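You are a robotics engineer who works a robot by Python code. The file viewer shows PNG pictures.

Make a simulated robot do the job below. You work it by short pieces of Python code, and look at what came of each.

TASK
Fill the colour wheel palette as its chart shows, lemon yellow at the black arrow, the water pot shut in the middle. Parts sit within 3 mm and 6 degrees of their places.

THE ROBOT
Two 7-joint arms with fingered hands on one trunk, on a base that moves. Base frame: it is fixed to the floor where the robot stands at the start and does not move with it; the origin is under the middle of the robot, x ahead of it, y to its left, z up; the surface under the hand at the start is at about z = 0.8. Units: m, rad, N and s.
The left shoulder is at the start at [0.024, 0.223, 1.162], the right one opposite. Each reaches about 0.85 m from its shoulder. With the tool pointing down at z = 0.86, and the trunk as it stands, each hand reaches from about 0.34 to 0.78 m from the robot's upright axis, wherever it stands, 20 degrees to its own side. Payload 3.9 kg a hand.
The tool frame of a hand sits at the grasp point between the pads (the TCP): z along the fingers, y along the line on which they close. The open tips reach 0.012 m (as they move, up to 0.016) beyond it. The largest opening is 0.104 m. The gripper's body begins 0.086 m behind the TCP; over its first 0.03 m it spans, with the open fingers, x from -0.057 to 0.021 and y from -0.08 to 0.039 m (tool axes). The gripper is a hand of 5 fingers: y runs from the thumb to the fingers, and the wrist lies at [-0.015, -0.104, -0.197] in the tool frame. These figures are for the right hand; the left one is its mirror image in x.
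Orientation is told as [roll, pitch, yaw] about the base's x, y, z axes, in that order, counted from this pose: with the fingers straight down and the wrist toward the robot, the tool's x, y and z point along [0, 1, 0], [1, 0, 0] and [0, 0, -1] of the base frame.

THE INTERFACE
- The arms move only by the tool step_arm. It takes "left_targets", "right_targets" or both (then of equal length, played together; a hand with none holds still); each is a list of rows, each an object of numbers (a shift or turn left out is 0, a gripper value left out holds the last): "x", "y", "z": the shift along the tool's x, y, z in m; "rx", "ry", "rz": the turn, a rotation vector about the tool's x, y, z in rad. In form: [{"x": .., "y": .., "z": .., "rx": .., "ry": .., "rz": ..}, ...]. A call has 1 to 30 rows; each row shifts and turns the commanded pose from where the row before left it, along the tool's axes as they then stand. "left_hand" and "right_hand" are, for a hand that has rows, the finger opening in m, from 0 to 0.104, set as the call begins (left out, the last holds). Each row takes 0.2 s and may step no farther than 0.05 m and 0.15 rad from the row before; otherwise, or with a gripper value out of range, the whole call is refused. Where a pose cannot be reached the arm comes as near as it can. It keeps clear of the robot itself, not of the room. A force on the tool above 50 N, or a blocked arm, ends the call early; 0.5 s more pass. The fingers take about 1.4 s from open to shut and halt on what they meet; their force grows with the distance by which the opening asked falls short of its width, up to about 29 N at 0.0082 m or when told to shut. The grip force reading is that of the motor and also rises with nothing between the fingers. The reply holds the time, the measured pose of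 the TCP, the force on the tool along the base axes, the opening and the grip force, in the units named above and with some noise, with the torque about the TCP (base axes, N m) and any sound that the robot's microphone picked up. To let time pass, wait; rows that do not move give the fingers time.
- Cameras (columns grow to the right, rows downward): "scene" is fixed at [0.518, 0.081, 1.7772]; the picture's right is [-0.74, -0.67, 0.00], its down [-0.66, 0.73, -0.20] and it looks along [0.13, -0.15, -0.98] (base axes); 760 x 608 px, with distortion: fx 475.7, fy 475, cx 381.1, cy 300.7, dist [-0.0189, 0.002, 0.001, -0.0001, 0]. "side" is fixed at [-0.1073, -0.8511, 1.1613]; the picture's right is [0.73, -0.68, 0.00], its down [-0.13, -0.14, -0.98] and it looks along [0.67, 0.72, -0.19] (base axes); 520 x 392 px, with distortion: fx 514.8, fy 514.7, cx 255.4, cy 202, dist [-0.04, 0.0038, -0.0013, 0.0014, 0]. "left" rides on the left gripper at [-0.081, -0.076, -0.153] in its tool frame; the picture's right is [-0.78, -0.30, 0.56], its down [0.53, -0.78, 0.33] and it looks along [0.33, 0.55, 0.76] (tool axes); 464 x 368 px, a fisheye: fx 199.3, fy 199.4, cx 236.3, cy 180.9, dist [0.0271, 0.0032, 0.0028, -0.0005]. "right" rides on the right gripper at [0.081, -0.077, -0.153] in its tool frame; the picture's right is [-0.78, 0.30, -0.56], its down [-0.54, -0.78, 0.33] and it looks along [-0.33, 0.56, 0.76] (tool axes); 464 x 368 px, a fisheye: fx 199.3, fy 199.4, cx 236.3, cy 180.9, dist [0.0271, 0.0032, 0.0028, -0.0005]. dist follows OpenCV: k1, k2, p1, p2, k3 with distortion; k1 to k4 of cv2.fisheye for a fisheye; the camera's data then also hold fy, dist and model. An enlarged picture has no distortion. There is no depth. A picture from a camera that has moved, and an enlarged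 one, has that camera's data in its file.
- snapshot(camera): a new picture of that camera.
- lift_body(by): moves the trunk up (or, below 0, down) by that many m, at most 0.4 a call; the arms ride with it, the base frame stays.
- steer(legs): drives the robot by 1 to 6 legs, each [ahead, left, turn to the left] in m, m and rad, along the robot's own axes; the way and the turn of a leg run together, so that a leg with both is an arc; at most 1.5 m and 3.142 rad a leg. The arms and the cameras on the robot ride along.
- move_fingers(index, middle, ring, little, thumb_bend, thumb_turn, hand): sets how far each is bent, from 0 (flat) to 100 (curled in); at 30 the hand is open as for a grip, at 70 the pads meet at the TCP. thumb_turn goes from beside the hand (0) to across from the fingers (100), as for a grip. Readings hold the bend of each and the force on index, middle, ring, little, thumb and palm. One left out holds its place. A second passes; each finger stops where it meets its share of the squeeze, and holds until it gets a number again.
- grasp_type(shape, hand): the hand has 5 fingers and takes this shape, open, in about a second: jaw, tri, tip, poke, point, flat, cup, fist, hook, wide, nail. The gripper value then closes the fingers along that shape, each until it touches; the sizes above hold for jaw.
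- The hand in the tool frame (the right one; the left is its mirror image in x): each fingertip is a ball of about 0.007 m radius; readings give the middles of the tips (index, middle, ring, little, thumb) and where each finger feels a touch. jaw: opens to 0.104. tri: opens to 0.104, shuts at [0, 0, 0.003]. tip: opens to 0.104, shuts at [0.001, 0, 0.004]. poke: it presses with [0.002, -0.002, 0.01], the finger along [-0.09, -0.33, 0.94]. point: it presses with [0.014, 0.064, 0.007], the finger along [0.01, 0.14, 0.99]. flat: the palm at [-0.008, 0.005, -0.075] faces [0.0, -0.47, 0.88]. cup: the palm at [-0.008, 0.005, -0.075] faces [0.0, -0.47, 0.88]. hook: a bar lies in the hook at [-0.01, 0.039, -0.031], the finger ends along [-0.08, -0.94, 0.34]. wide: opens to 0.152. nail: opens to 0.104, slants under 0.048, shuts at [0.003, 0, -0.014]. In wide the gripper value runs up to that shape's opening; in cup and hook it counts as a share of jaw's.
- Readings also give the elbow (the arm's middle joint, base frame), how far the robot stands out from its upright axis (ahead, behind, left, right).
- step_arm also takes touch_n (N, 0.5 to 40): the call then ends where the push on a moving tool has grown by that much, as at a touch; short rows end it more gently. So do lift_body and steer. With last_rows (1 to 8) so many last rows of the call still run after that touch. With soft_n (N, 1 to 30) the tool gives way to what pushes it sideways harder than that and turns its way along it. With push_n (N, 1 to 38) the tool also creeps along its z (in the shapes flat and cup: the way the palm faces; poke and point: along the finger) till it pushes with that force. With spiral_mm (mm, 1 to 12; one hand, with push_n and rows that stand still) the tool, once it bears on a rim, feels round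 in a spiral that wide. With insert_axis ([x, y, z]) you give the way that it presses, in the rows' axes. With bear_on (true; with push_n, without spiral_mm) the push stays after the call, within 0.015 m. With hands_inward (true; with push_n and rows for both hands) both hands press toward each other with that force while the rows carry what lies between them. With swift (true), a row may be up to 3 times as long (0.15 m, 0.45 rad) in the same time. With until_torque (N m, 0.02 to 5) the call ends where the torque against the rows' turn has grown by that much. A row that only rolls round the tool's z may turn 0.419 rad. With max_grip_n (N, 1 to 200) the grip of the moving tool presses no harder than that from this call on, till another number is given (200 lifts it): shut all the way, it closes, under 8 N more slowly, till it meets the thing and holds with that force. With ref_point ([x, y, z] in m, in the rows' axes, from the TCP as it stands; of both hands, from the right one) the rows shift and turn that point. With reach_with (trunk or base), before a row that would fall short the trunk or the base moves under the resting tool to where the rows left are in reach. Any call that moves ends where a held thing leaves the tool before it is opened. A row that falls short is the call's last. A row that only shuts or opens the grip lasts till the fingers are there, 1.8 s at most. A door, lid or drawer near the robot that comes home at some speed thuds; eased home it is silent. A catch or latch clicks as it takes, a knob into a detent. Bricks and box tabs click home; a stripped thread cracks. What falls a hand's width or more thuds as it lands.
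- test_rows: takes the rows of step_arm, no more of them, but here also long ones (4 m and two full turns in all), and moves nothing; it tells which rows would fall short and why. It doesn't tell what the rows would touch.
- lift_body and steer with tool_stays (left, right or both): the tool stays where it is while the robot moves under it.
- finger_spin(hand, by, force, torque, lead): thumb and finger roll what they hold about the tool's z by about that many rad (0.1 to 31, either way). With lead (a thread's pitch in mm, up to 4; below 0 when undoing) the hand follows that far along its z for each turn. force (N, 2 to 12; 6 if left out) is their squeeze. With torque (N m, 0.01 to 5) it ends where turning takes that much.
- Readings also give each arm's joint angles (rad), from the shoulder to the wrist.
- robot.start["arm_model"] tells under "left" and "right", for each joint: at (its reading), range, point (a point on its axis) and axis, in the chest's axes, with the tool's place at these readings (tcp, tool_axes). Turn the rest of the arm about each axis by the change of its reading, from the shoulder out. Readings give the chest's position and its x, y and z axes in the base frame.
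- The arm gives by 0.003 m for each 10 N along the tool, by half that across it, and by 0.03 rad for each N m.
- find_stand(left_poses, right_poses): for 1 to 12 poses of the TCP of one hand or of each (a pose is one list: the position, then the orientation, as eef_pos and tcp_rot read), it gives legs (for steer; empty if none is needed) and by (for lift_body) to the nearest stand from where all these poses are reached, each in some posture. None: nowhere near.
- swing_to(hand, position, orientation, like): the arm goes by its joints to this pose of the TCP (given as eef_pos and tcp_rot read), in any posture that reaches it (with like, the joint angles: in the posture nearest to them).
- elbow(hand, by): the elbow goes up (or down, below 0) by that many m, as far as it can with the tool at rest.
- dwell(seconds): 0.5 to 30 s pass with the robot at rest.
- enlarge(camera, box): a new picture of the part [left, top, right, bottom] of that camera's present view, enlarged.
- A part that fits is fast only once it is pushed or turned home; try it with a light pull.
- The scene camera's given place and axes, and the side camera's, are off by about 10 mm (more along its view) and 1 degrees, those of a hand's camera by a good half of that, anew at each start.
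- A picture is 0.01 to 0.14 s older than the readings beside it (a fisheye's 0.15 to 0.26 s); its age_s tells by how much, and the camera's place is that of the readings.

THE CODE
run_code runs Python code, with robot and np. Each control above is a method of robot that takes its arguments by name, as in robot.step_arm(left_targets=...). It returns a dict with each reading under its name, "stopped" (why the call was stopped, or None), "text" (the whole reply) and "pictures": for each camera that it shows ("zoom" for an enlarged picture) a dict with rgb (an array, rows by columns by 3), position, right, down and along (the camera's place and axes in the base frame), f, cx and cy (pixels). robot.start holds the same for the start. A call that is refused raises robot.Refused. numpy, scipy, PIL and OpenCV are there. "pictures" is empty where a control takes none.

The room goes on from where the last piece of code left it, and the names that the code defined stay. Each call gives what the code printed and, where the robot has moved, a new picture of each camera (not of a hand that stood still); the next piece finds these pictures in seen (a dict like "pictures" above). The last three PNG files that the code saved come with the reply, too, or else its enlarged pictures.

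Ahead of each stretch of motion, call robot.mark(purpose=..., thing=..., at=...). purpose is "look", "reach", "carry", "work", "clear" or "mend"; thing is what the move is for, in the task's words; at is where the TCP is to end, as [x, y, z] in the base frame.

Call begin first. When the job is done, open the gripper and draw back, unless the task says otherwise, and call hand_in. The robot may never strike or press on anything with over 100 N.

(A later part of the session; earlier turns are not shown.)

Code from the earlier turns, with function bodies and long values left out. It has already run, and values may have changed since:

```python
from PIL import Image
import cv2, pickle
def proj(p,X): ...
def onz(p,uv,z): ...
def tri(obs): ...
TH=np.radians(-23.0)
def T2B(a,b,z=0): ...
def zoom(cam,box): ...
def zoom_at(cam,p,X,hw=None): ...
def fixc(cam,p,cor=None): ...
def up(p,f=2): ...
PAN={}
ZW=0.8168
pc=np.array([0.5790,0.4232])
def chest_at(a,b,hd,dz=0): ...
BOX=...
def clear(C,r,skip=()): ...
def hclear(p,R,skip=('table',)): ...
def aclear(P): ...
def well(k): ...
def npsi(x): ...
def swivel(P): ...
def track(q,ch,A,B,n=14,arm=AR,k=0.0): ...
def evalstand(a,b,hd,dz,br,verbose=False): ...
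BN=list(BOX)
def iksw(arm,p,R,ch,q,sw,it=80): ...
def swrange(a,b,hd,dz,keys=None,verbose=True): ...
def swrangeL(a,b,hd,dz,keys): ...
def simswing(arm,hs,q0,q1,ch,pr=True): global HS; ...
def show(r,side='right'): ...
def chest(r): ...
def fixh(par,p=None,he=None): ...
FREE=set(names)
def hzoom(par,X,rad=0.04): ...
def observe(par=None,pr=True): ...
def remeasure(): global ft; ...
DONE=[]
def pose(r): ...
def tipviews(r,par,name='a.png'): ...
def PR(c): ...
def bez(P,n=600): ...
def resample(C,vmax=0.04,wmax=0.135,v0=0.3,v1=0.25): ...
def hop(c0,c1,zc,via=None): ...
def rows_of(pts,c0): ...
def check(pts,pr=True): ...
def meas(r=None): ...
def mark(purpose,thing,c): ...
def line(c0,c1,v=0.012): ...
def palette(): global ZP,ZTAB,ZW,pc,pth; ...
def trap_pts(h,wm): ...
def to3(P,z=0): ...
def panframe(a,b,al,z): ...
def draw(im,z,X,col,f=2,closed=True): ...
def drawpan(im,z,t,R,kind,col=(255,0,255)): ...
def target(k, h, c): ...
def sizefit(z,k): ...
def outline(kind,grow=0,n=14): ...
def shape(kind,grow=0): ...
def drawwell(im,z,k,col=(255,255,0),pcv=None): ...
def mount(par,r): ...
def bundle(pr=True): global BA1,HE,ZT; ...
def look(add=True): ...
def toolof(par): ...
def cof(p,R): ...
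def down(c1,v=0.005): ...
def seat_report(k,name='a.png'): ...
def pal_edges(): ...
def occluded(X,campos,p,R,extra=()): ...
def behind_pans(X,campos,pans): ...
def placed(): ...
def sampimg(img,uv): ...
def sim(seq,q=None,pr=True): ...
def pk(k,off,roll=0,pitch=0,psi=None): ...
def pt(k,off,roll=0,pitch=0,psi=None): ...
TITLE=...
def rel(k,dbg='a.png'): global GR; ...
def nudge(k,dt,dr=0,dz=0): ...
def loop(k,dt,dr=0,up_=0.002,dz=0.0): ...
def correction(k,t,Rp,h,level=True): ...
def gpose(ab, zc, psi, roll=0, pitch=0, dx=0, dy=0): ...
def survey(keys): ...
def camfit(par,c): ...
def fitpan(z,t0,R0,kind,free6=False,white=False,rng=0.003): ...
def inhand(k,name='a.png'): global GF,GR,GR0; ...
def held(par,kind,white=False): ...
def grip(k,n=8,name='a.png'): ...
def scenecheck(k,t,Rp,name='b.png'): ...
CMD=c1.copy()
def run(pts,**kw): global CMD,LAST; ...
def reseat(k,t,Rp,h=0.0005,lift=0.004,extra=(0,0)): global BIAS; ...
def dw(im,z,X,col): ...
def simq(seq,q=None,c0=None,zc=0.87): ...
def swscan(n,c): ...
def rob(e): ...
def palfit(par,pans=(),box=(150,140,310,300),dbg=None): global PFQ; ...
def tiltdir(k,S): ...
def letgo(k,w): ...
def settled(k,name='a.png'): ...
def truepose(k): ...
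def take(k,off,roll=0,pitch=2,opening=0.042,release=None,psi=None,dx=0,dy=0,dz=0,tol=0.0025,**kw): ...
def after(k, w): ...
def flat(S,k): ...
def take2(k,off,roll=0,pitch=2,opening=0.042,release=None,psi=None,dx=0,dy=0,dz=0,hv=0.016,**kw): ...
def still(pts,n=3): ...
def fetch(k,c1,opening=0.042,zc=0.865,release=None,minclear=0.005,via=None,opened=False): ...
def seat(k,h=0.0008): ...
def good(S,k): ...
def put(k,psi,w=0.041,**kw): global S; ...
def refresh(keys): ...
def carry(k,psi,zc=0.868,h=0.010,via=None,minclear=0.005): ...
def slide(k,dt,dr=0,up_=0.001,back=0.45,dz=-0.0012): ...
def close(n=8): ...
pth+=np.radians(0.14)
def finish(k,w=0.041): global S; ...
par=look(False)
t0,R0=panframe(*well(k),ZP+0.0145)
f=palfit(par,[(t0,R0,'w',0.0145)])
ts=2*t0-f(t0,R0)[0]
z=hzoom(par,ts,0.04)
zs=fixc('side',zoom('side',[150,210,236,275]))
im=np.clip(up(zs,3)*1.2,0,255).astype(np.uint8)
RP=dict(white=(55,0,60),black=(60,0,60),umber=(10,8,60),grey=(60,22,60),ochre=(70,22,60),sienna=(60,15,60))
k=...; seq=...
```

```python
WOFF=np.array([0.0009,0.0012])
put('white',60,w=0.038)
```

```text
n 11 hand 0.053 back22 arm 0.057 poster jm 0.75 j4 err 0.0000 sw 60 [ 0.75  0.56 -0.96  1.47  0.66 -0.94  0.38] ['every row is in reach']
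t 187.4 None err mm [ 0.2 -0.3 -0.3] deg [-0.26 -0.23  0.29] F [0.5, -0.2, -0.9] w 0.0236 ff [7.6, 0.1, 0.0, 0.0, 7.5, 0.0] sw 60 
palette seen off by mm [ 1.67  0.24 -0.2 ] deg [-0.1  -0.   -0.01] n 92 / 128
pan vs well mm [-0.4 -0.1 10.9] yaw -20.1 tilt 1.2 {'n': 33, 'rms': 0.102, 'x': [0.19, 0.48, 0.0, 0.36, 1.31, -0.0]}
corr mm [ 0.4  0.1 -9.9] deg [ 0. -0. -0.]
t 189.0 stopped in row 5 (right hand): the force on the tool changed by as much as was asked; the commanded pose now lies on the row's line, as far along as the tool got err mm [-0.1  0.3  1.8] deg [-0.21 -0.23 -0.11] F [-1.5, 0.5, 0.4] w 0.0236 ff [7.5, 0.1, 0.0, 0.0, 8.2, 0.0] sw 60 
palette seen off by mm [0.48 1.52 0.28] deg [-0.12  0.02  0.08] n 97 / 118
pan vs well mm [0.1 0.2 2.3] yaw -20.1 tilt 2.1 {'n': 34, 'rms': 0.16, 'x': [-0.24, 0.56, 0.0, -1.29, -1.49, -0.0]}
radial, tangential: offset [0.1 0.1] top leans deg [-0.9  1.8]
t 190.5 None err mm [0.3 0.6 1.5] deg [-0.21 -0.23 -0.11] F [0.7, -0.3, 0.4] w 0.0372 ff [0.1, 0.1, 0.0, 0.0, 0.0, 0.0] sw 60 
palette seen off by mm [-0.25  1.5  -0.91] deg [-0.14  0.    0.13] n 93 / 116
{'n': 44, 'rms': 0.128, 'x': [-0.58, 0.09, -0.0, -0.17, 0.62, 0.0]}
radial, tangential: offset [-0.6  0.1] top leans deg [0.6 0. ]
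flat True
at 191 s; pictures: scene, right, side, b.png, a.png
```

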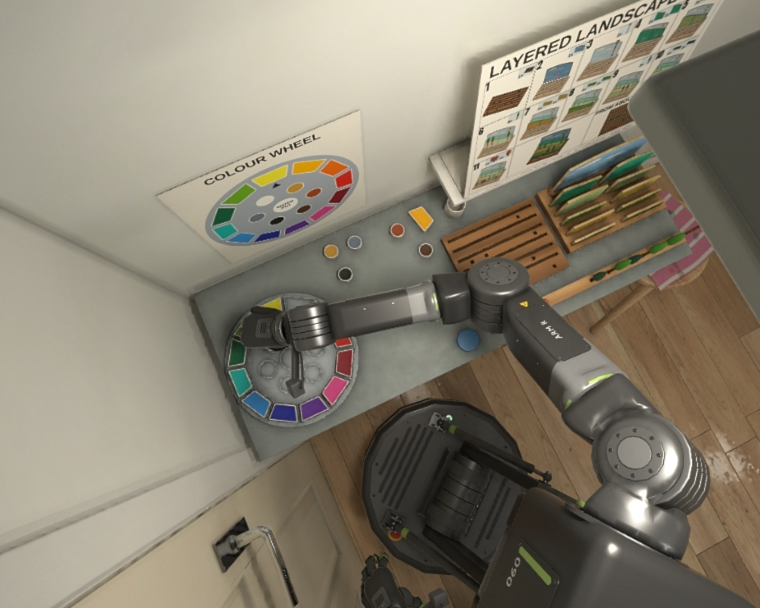

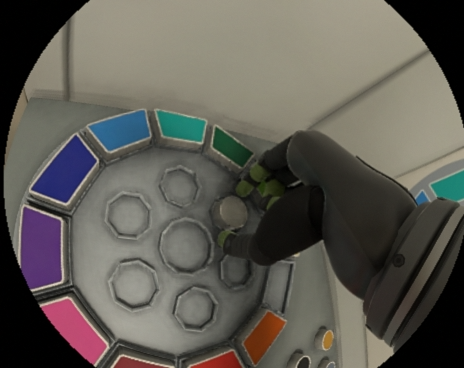

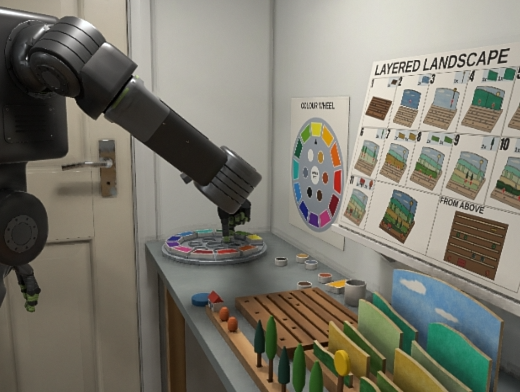

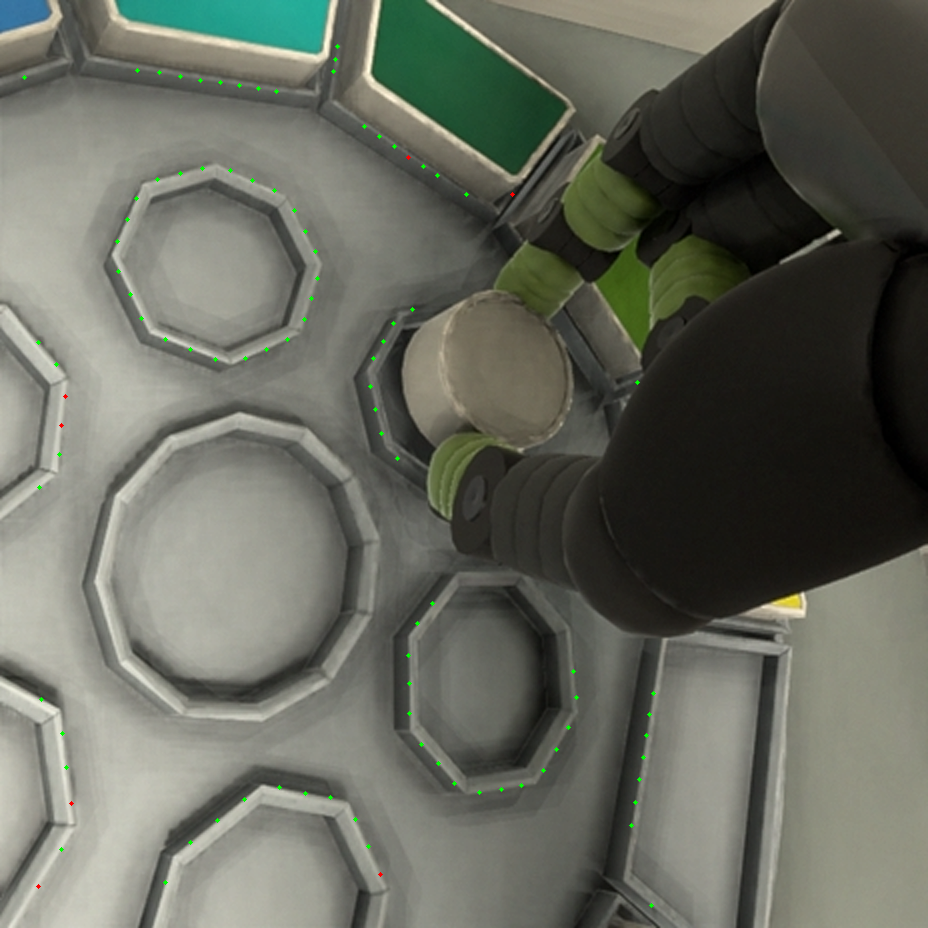

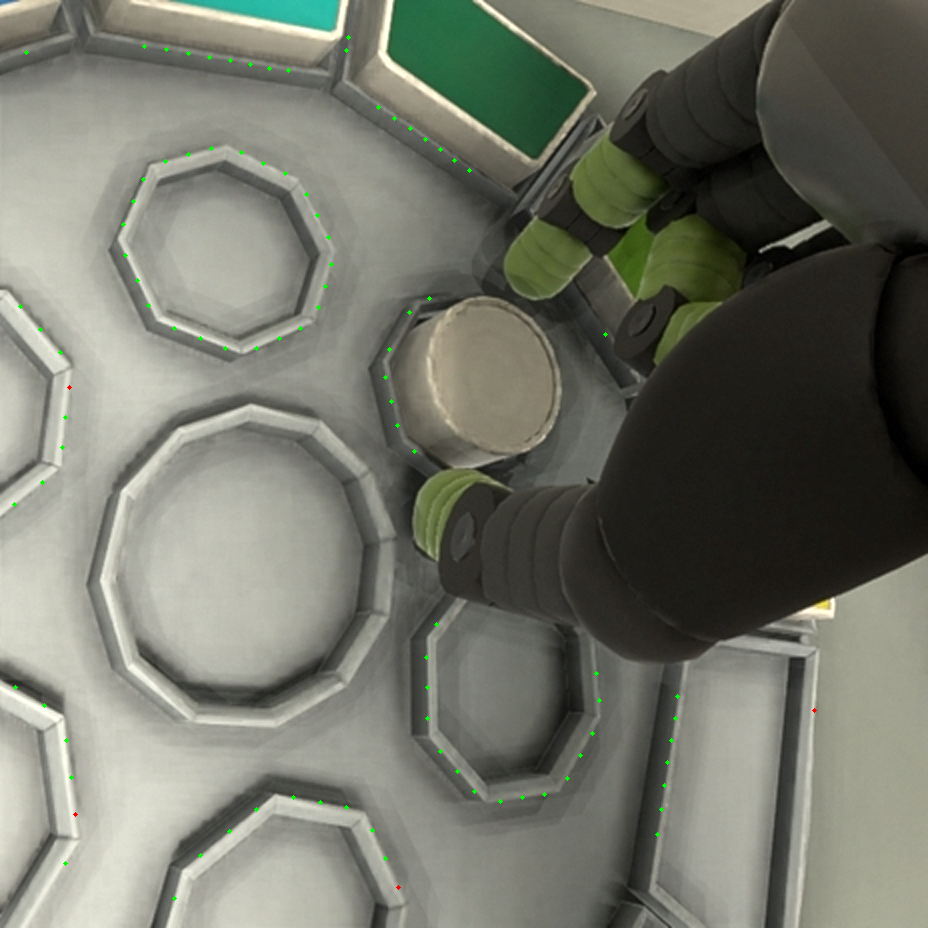

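```python
par=look(False); t0,R0=panframe(*well('white'),ZP+0.0145); f=palfit(par,[(t0,R0,'r',0.0145)])
cs=T2B(*pc,ZW); cs=2*cs-f(cs,R0)[0]; z=hzoom(par,cs,0.035); img=cv2.GaussianBlur(z['rgb'].astype(np.float32),(0,0),0.7)
best=[]
for dz in np.arange(-0.001,0.0051,0.0005):
    for ap in np.arange(0.021,0.025,0.0001):
        ang=TH+pth+np.repeat((np.arange(12)+0.5)*np.pi/6,3); N=np.c_[np.cos(ang),np.sin(ang),0*ang]; Tn=np.c_[-np.sin(ang),np.cos(ang),0*ang]
        X=cs+[0,0,dz]+N*ap+Tn*np.tile([-0.003,0,0.003],12)[:,None]
        L=lambda X:np.log(sampimg(img,proj(z,X)).mean(-1)+8)
        best.append((np.clip(L(X-N*0.00025)-L(X+N*0.00025),-0.1,0.3).mean(),round(dz,4),round(ap,4)))
print(sorted(best)[::-1][:4])
if take('black',0,0,2,0.040,psi=50,**after('white',0.038)):
    survey(['white']); put('black',60,w=0.038)
```

```text
palette seen off by mm [-0.25  1.51 -0.92] deg [-0.14  0.    0.13] n 95 / 116
[(np.float32(0.2875835), np.float64(0.0025), np.float64(0.0229)), (np.float32(0.28744045), np.float64(0.0025), np.float64(0.023)), (np.float32(0.28443557), np.float64(0.002), np.float64(0.023)), (np.float32(0.2818219), np.float64(0.002), np.float64(0.0231))]
n 10 hand 0.049 back22 arm 0.074 poster jm 0.82 j4 err 0.0001 sw 80 [ 0.49  1.02 -0.83  1.61  0.83 -0.69  0.37] ['every row is in reach']
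t 193.7 None err mm [-1.4 -0.9  2.5] deg [-0.29 -0.29  0.01] F [0.5, 0.2, -0.8] w 0.0373 ff [0.0, 0.0, 0.0, 0.0, 0.0, 0.0] sw 80 
world seen off by mm [ 0.1   0.82 -0.41] sd z 0.12 deg [-0.06 -0.05  0.02] ['sienna', 'black', 'lemon', 'lgreen', 'orange', 'red'] rms 0.08
true - commanded mm [-1.3 -2.2  2.1] deg [-0.24 -0.25 -0.05]
fix [ 0.0004  0.001  -0.0021]
t 194.4 None err mm [-0.1 -1.8  2.2] deg [-0.29 -0.29  0.01] F [-0.3, 0.1, -0.4] w 0.0373 ff [0.0, 0.0, 0.0, 0.0, 0.0, 0.0] sw 80 
t 195.8 None err mm [-0.1 -2.   2. ] deg [-0.29 -0.29  0.01] F [0.6, -0.6, -0.4] w 0.0237 ff [8.1, 0.0, 0.0, 0.0, 8.1, 0.0] sw 80 
touch [-0.0004, 0.0149, 0.0038] [-0.0005, -0.0154, 0.0033] meanF [0.08, 0.04, 0.07]
world seen off by mm [ 1.54  1.19 -0.34] sd z 0.12 deg [ 0.04 -0.03 -0.03] ['sienna', 'lemon', 'lgreen', 'orange', 'red'] rms 0.03
in hand mm [-0.4 -0.2  0.6] {'n': 35, 'rms': 0.231, 'x': [0.11, 0.31, -0.0, 0.0, 0.0, 0.0]} | tilt fit [-0.42, -0.29, -0.0, -1.8, 3.13, 0.0]
white in well: radial, tangential mm [-0.56, -0.07] deg 0.0 n 54
n 11 hand 0.048 back22 arm 0.074 poster jm 0.68 j4 err 0.0000 sw 56 [ 0.64  0.54 -0.99  1.74  0.44 -1.09  0.61] ['every row is in reach']
t 199.3 None err mm [-0.3 -0.5  1.8] deg [-0.39 -0.06 -0.11] F [0.4, 0.1, 0.1] w 0.0232 ff [8.1, 0.0, 0.1, 0.0, 8.1, 0.0] sw 55 
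palette seen off by mm [ 1.19 -0.84 -0.8 ] deg [0.05 0.09 0.11] n 69 / 101
pan vs well mm [ 0.4  0.2 12.4] yaw -140.1 tilt 2.1 {'n': 39, 'rms': 0.254, 'x': [0.67, -0.21, -0.0, 0.02, -1.85, 0.0]}
corr mm [ -0.4  -0.2 -11.4] deg [ 0. -0. -0.]
t 201.0 stopped in row 6 (right hand): the force on the tool changed by as much as was asked; the commanded pose now lies on the row's line, as far along as the tool got err mm [ 1.  -1.2  4.9] deg [-0.39 -0.06 -0.11] F [-0.3, 0.6, 1.7] w 0.0236 ff [8.3, 0.0, 0.0, 0.0, 8.5, 0.1] sw 55 
palette seen off by mm [0.25 1.28 0.05] deg [0.   0.05 0.17] n 60 / 99
pan vs well mm [0.9 0.  2.2] yaw -140.0 tilt 4.0 {'n': 43, 'rms': 0.182, 'x': [0.62, 0.22, -0.0, -0.38, -3.7, -0.0]}
radial, tangential: offset [-0.7 -0.5] top leans deg [3.5 2. ]
HOLDING
at 201 s; pictures: scene, right, side, b.png, a.png
```

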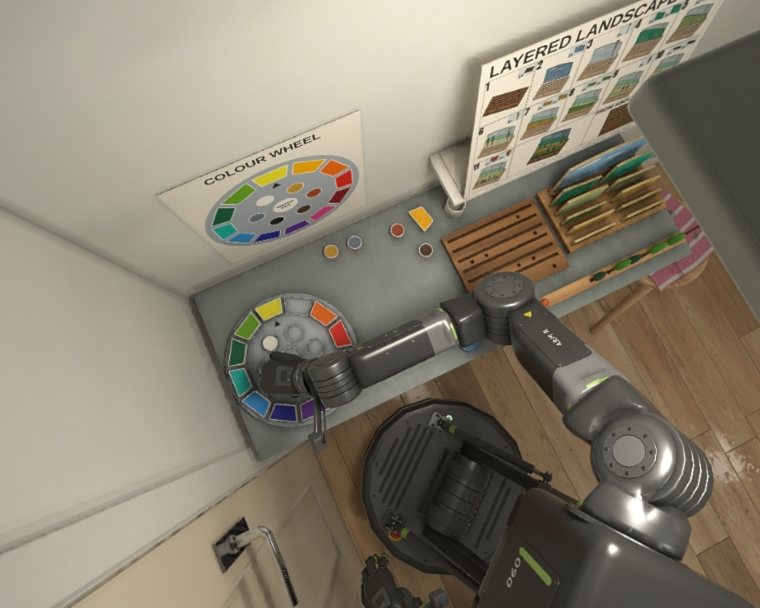

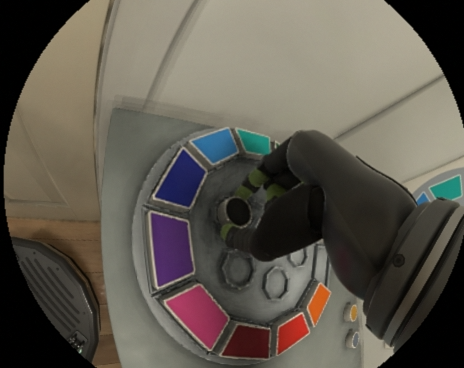

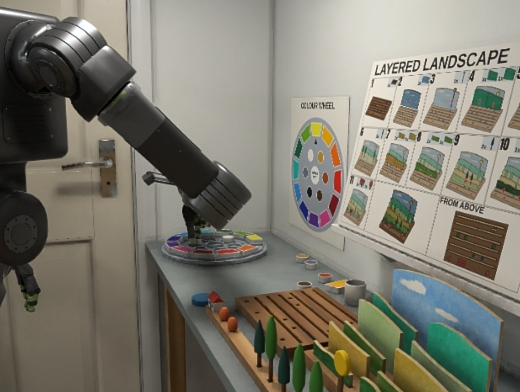

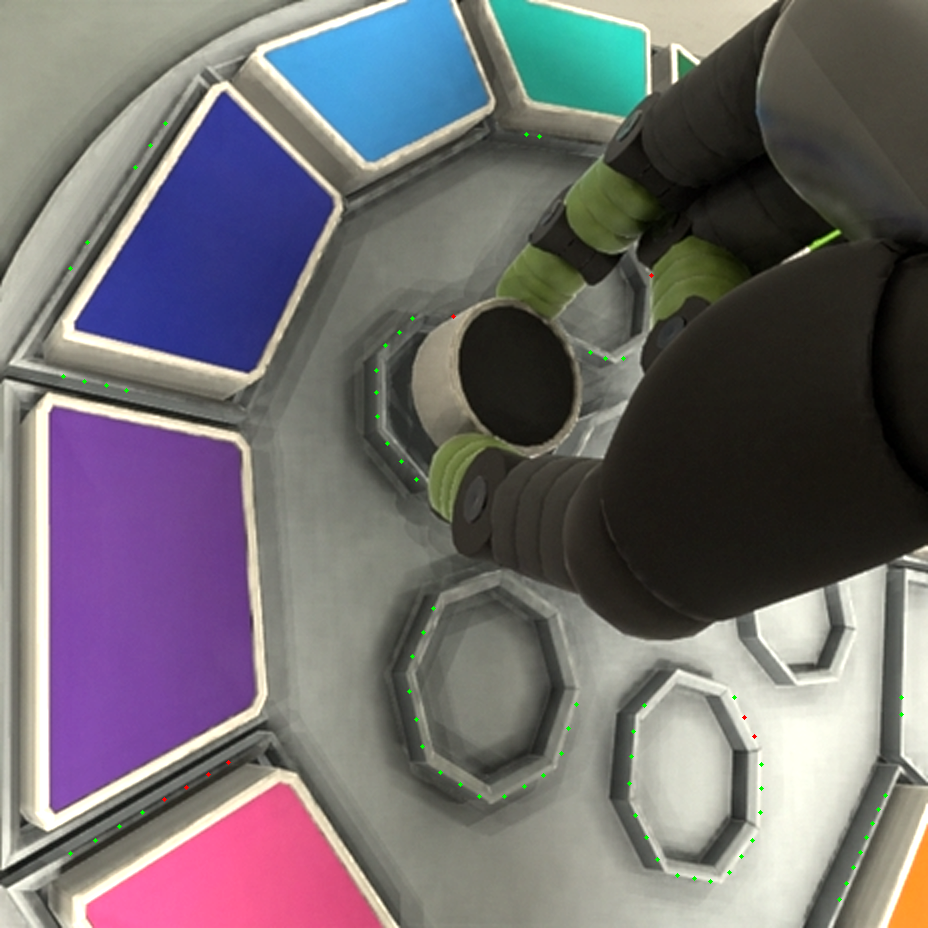

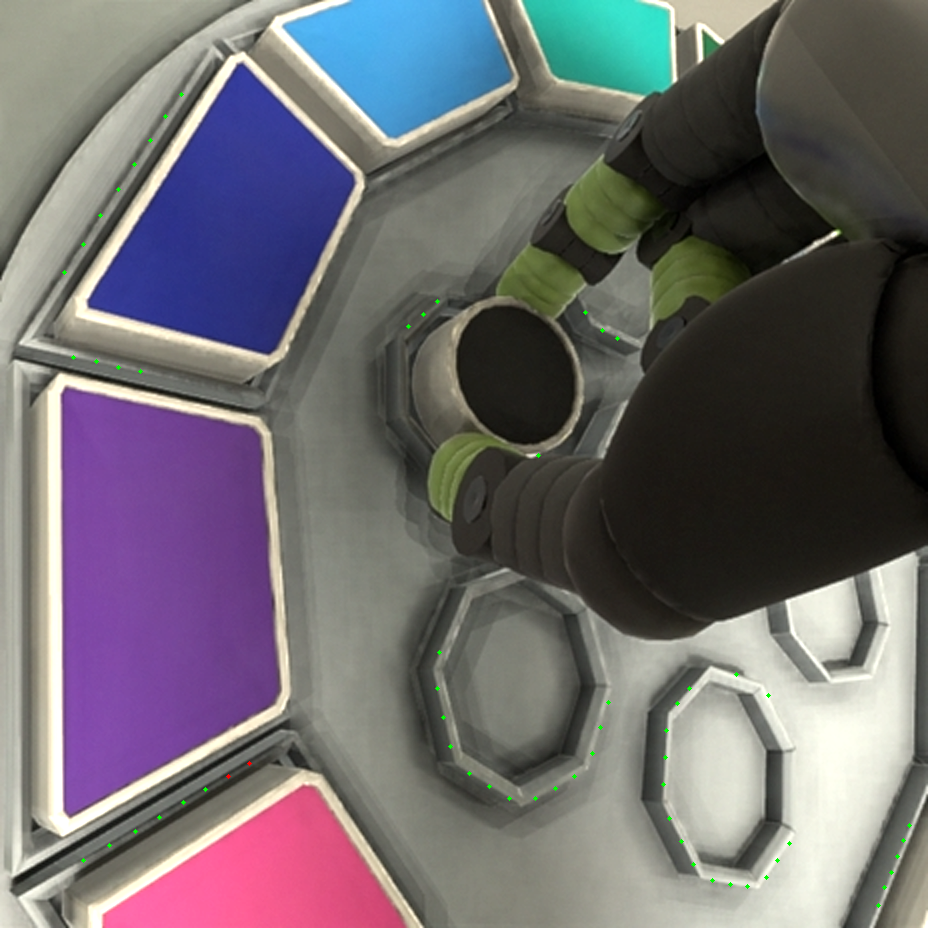

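```python
def letgo(k,w):
    global CMD
    mark('clear',TITLE[k],CMD); r=run([CMD],right_hand=w)
    if k not in DONE: DONE.append(k)
    d=meas(r)-CMD; CMD[:3]+=d[:3]*np.where(abs(d[:3])>0.002,0.85,0.35); CMD[3:]+=0.3*d[3:]*[1,0,0]
    return r
S=slide('black',0.0008,0.0014,0.001,0.45,-0.0004); finish('black',0.038)
```

```text
t 202.2 None err mm [1.5 0.3 4.3] deg [-0.39 -0.06 -0.11] F [0.1, 0.3, -0.1] w 0.0235 ff [8.4, 0.0, 0.0, 0.1, 8.4, 0.0] sw 55 
palette seen off by mm [ 1.17  1.11 -0.89] deg [0.06 0.07 0.22] n 58 / 99
pan vs well mm [ 0.2 -0.2  2.8] yaw -140.1 tilt 2.6 {'n': 44, 'rms': 0.249, 'x': [0.94, -0.13, -0.0, 0.19, -2.41, 0.0]}
radial, tangential: offset [-0.2  0.1] top leans deg [2.1 1.6]
HOLDING
at 202 s; pictures: scene, side, a.png
```

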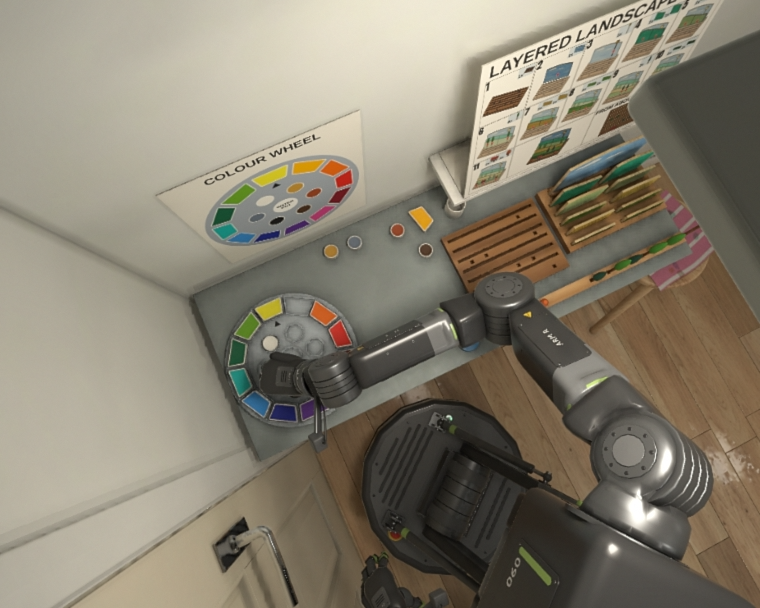

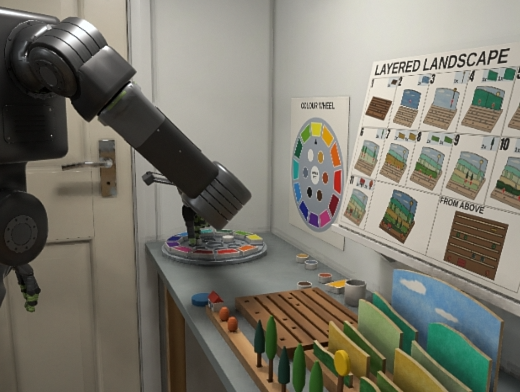

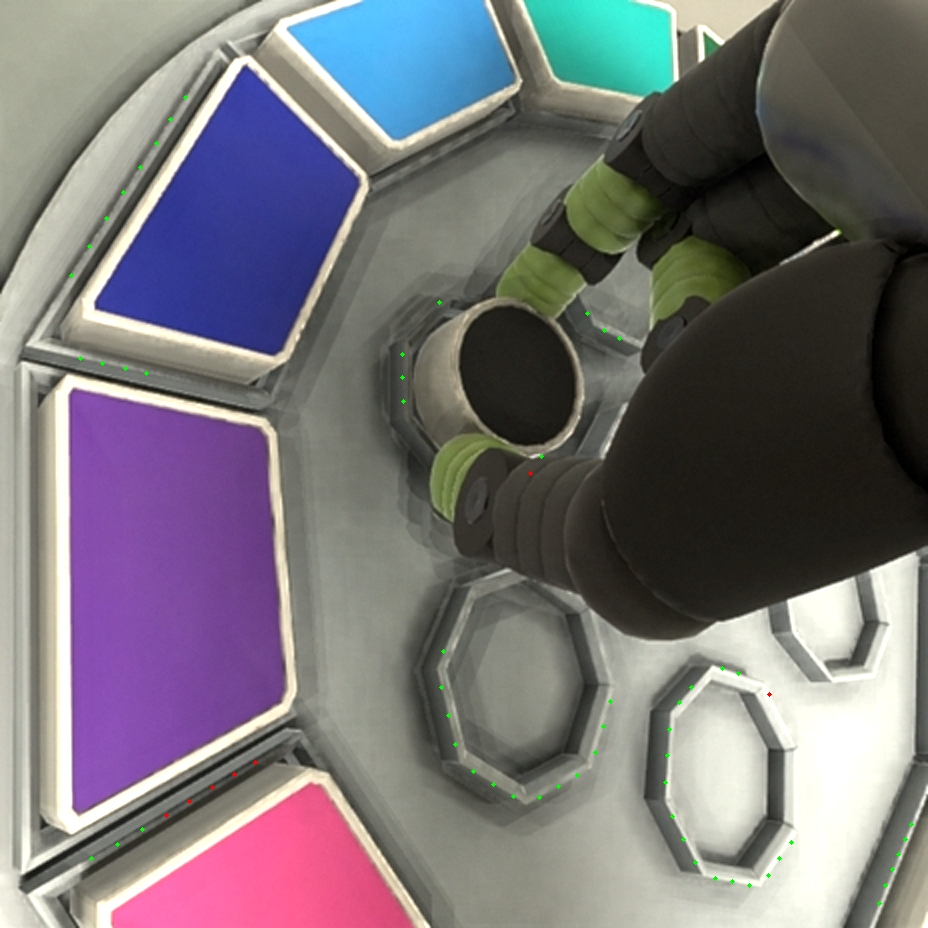

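```python
import inspect
letgo('black',0.038); S=settled('black'); print(flat(S,'black'))
print(CMD)
```

```text
t 203.9 None err mm [1.4 0.7 4.1] deg [-0.39 -0.06 -0.11] F [-0.7, 0.0, -1.2] w 0.0362 ff [0.0, 0.0, 0.0, 0.1, 0.0, 0.0] sw 55 
palette seen off by mm [0.68 1.14 0.07] deg [0.02 0.07 0.19] n 60 / 103
{'n': 48, 'rms': 0.193, 'x': [-0.19, 0.72, -0.0, 1.11, -0.99, -0.0]}
radial, tangential: offset [-0.2  0.7] top leans deg [-0.9 -1.1]
True
[ 0.5352  0.4454  0.8281 59.8842  0.      2.    ]
at 204 s; pictures: scene, right, side, a.png
```

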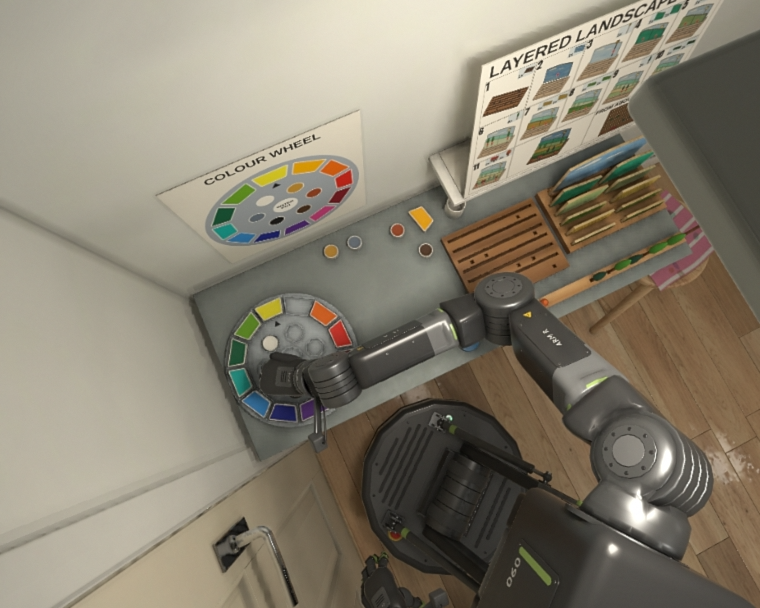

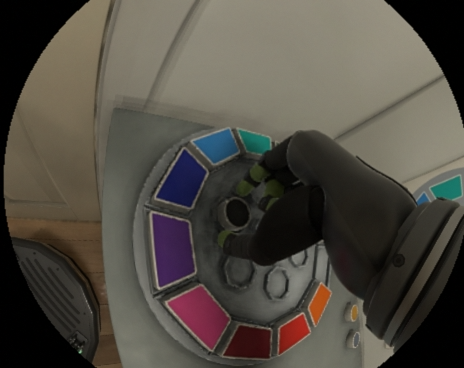

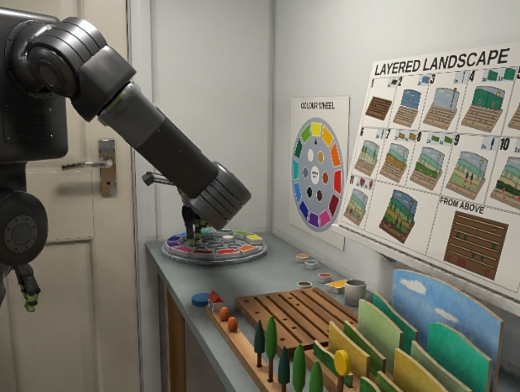

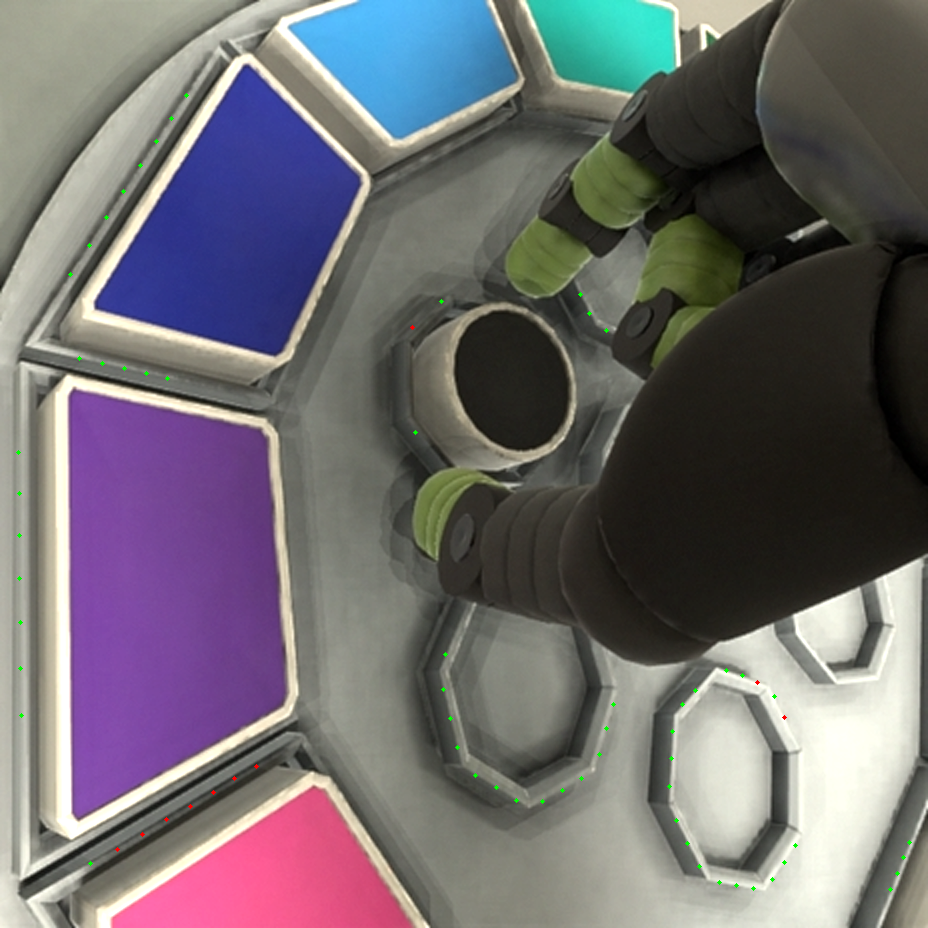

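```python
print(DONE, FREE, PAN)
r=take('umber',0,8,2,0.040,psi=10,**after('black',0.038))
print(r)
```

```text
['lemon', 'lgreen', 'dblue', 'turq', 'orange', 'red', 'dred', 'dgreen', 'pink', 'lblue', 'purple', 'white', 'black'] {'umber', 'sienna', 'grey', 'yorange', 'ochre'} {'lgreen': array([0.7493, 0.4742, 0.319 ]), 'dblue': array([0.7558, 0.3364, 3.0113]), 'ochre': array([0.7528, 0.2536, 0.    ]), 'grey': array([0.7498, 0.2003, 0.    ]), 'sienna': array([0.7358, 0.1059, 0.    ]), 'yorange': array([0.7394, 0.0459, 1.7878]), 'black': array([0.6942, 0.247 , 0.    ]), 'white': array([0.6903, 0.1899, 0.    ]), 'umber': array([0.6703, 0.0705, 0.    ]), 'red': array([0.6287, 0.2319, 3.0811]), 'dred': array([0.6248, 0.1643, 3.2198]), 'pink': array([ 0.6159,  0.0927, -0.0932]), 'purple': array([0.5703, 0.1796, 0.0009]), 'orange': array([0.5709, 0.0945, 3.2292]), 'turq': array([ 0.512 ,  0.1914, -0.0613]), 'dgreen': array([0.5172, 0.0944, 0.003 ]), 'lblue': array([0.4583, 0.2292, 3.1188]), 'lemon': array([0.4612, 0.1472, 3.1165])}
n 15 hand 0.019 shelf22 arm 0.071 sheets jm 0.42 j4 err 0.0000 sw 100 [ 0.04  1.31 -0.65  1.93  0.29 -1.02  1.4 ] ['every row is in reach']
t 208.2 None err mm [-1.  -2.2  1. ] deg [-0.08  0.08 -0.26] F [0.1, 0.4, -0.8] w 0.0362 ff [0.1, 0.0, 0.0, 0.0, 0.0, 0.0] sw 99 
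world seen off by mm [ 1.12  0.98 -0.9 ] sd z 0.28 deg [-0.02  0.04  0.03] ['umber', 'sienna', 'grey', 'ochre'] rms 0.03
true - commanded mm [-3.3 -2.2  0.8] deg [-0.16  0.06 -0.39]
fix [ 0.0024  0.001  -0.0008]
t 208.8 None err mm [-2.2 -1.2  0.6] deg [-0.19 -0.04 -0.26] F [0.0, 0.1, -0.9] w 0.0362 ff [0.0, 0.1, 0.0, 0.0, 0.0, 0.0] sw 99 
t 210.1 None err mm [-2.2 -1.3  0.8] deg [-0.08  0.08 -0.26] F [-0.3, -0.8, -0.4] w 0.0213 ff [8.1, 0.1, 0.0, 0.1, 8.0, 0.0] sw 99 
touch [0.0001, 0.013, 0.0058] [-0.0001, -0.0173, 0.0027] meanF [0.16, 0.37, 0.09]
world seen off by mm [ 0.92  0.84 -0.79] sd z 0.37 deg [-0.03  0.02  0.02] ['sienna', 'grey'] rms 0.03
in hand mm [-1.2 -1.7  0.6] {'n': 37, 'rms': 0.193, 'x': [-0.77, -0.31, -0.0, 0.0, 0.0, 0.0]} | tilt fit [-0.57, 0.01, -0.0, 0.32, 3.43, -0.0]
True
at 210 s; pictures: scene, right, side, a.png
```

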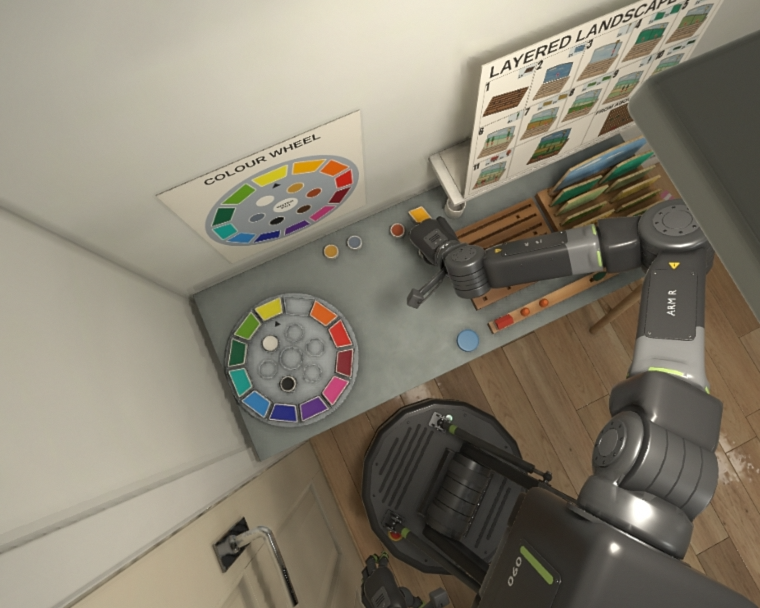

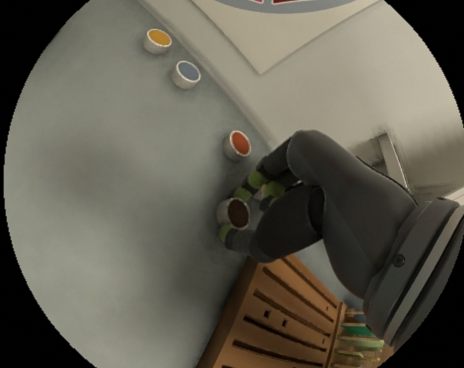

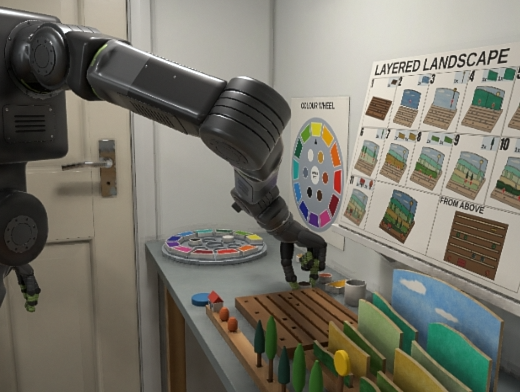

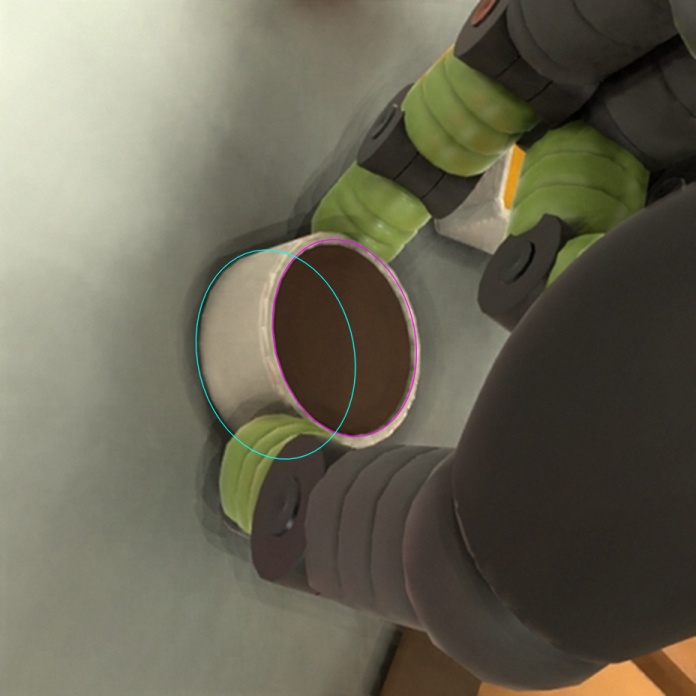

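```python
print(survey(['white','black']))
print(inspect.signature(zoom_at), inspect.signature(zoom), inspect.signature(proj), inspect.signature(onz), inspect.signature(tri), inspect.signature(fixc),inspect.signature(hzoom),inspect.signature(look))
from PIL import Image
def zs(cam,box,name):
    r=robot.enlarge(camera=cam,box=box); p=r['pictures']['zoom']; Image.fromarray(p['rgb']).save(name); return p
Zp=zs('side',[325,265,385,315],'a.png')
Zl=zs('side',[175,280,235,320],'b.png')
Zs=zs('scene',[425,180,485,230],'c.png')
```

```text
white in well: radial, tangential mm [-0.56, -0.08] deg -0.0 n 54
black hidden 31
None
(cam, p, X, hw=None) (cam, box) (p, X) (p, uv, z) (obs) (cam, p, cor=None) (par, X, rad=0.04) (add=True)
at 210 s; pictures: a.png, b.png, c.png
```

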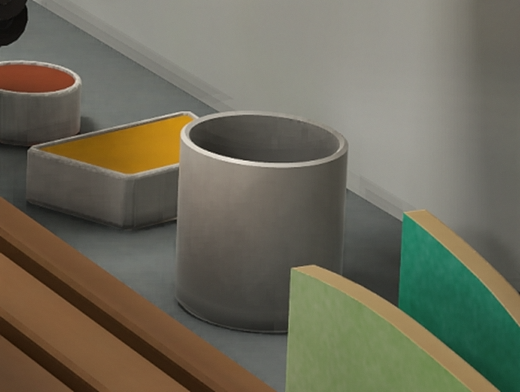

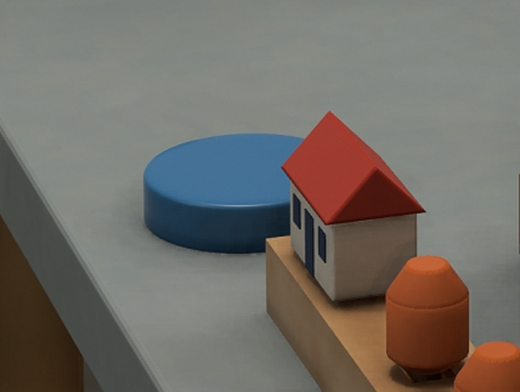

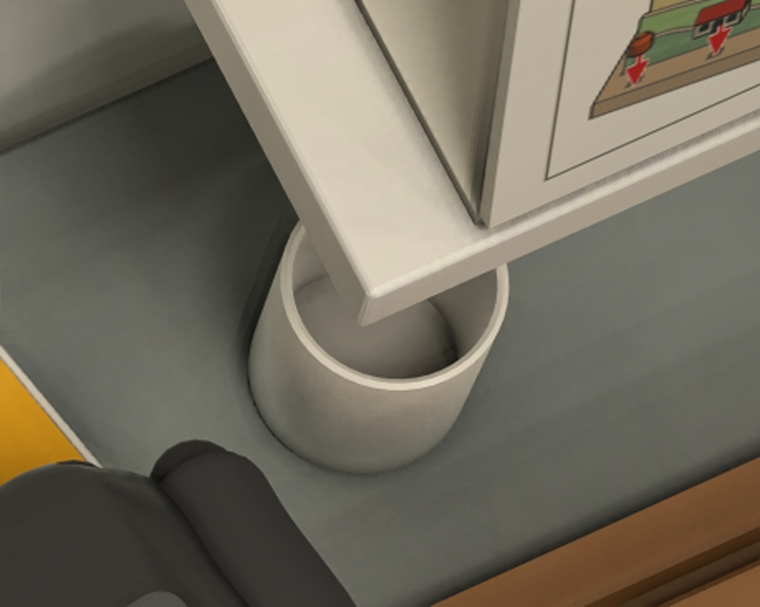

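```python
print(put('umber',60,w=0.038))
```

```text
n 13 hand 0.022 shelf23 arm 0.069 sheets jm 0.40 j4 err 0.0000 sw 57 [ 0.55  0.63 -0.97  1.89  0.3  -1.18  0.61] ['every row is in reach']
t 214.3 None err mm [-0.4 -1.6 -0.2] deg [-0.29 -0.16  0.2 ] F [-0.2, 0.1, 0.8] w 0.0218 ff [7.9, 0.0, 0.0, 0.0, 8.1, 0.1] sw 58 
palette seen off by mm [ 2.98  1.43 -1.31] deg [-0.01  0.05  0.19] n 53 / 105
pan vs well mm [-3.2 -0.8 12.7] yaw -160.3 tilt 2.5 {'n': 48, 'rms': 0.151, 'x': [0.12, 0.23, -0.0, 0.44, -1.98, 0.0]}
CHECK FIRST
HOLDING
False
at 214 s; pictures: scene, right, side, b.png
```

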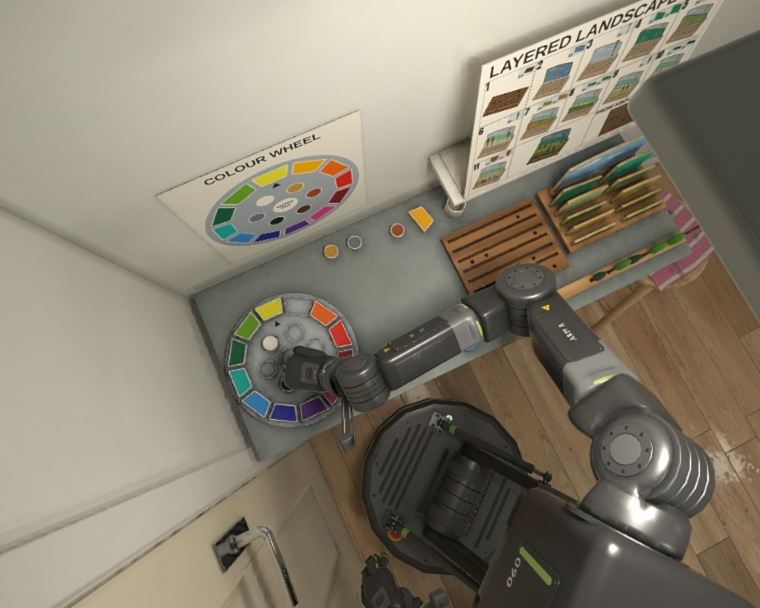

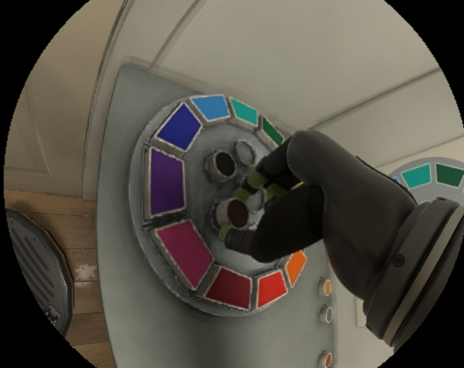

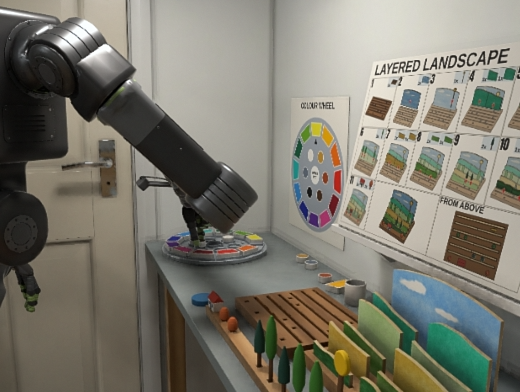

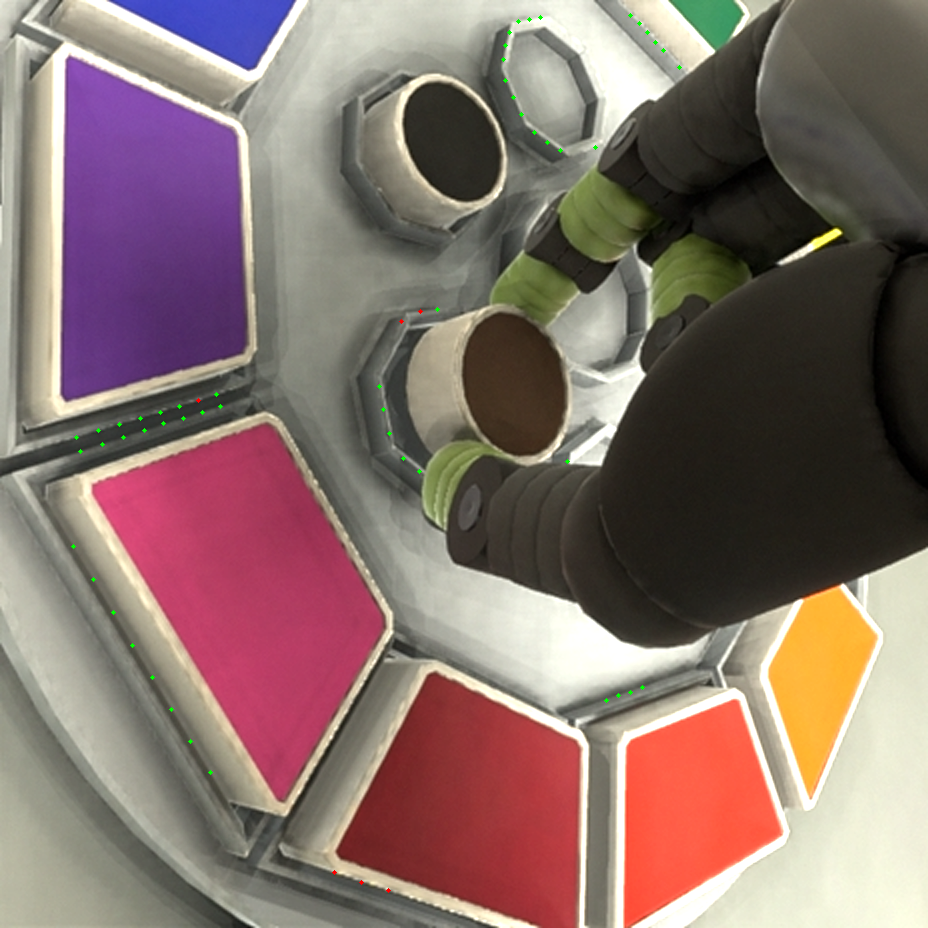

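```python
import dis
dis.dis(put)
```

```text
  4           RESUME                   0

  6           LOAD_GLOBAL              1 (carry + NULL)
              LOAD_FAST_LOAD_FAST      1 (k, psi)
              BUILD_TUPLE              2
              BUILD_MAP                0
              LOAD_FAST                3 (kw)
              DICT_MERGE               1
              CALL_FUNCTION_EX         1
              STORE_FAST               4 (r)

  7           LOAD_FAST                4 (r)
              TO_BOOL
              POP_JUMP_IF_FALSE       10 (to L1)
              LOAD_FAST                4 (r)
              LOAD_CONST               1 ('stopped')
              BINARY_SUBSCR
              TO_BOOL
              POP_JUMP_IF_FALSE        1 (to L2)
      L1:     RETURN_CONST             2 (False)

  8   L2:     LOAD_GLOBAL              3 (seat + NULL)
              LOAD_FAST                0 (k)
              LOAD_CONST               3 (0.001)
              CALL                     2
              STORE_GLOBAL             2 (S)

  9           LOAD_GLOBAL              4 (S)
              POP_JUMP_IF_NONE        21 (to L3)
              LOAD_GLOBAL              7 (good + NULL)
              LOAD_GLOBAL              4 (S)
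              LOAD_FAST                0 (k)
              CALL                     2
              TO_BOOL
              POP_JUMP_IF_TRUE        12 (to L4)
      L3:     LOAD_GLOBAL              9 (print + NULL)
              LOAD_CONST               4 ('HOLDING')
              CALL                     1
              POP_TOP
              RETURN_CONST             2 (False)

 10   L4:     LOAD_GLOBAL             11 (letgo + NULL)
              LOAD_FAST_LOAD_FAST      2 (k, w)
              CALL                     2
              POP_TOP
              LOAD_GLOBAL             13 (settled + NULL)
              LOAD_FAST                0 (k)
              CALL                     1
              STORE_GLOBAL             2 (S)
              LOAD_GLOBAL              9 (print + NULL)
              LOAD_CONST               5 ('flat')
              LOAD_GLOBAL             15 (flat + NULL)
              LOAD_GLOBAL              4 (S)
              LOAD_FAST                0 (k)
              CALL                     2
              CALL                     2
              POP_TOP
              LOAD_GLOBAL             15 (flat + NULL)
              LOAD_GLOBAL              4 (S)
              LOAD_FAST                0 (k)
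              CALL                     2
              RETURN_VALUE
at 214 s; pictures: none, as the robot has not moved
```

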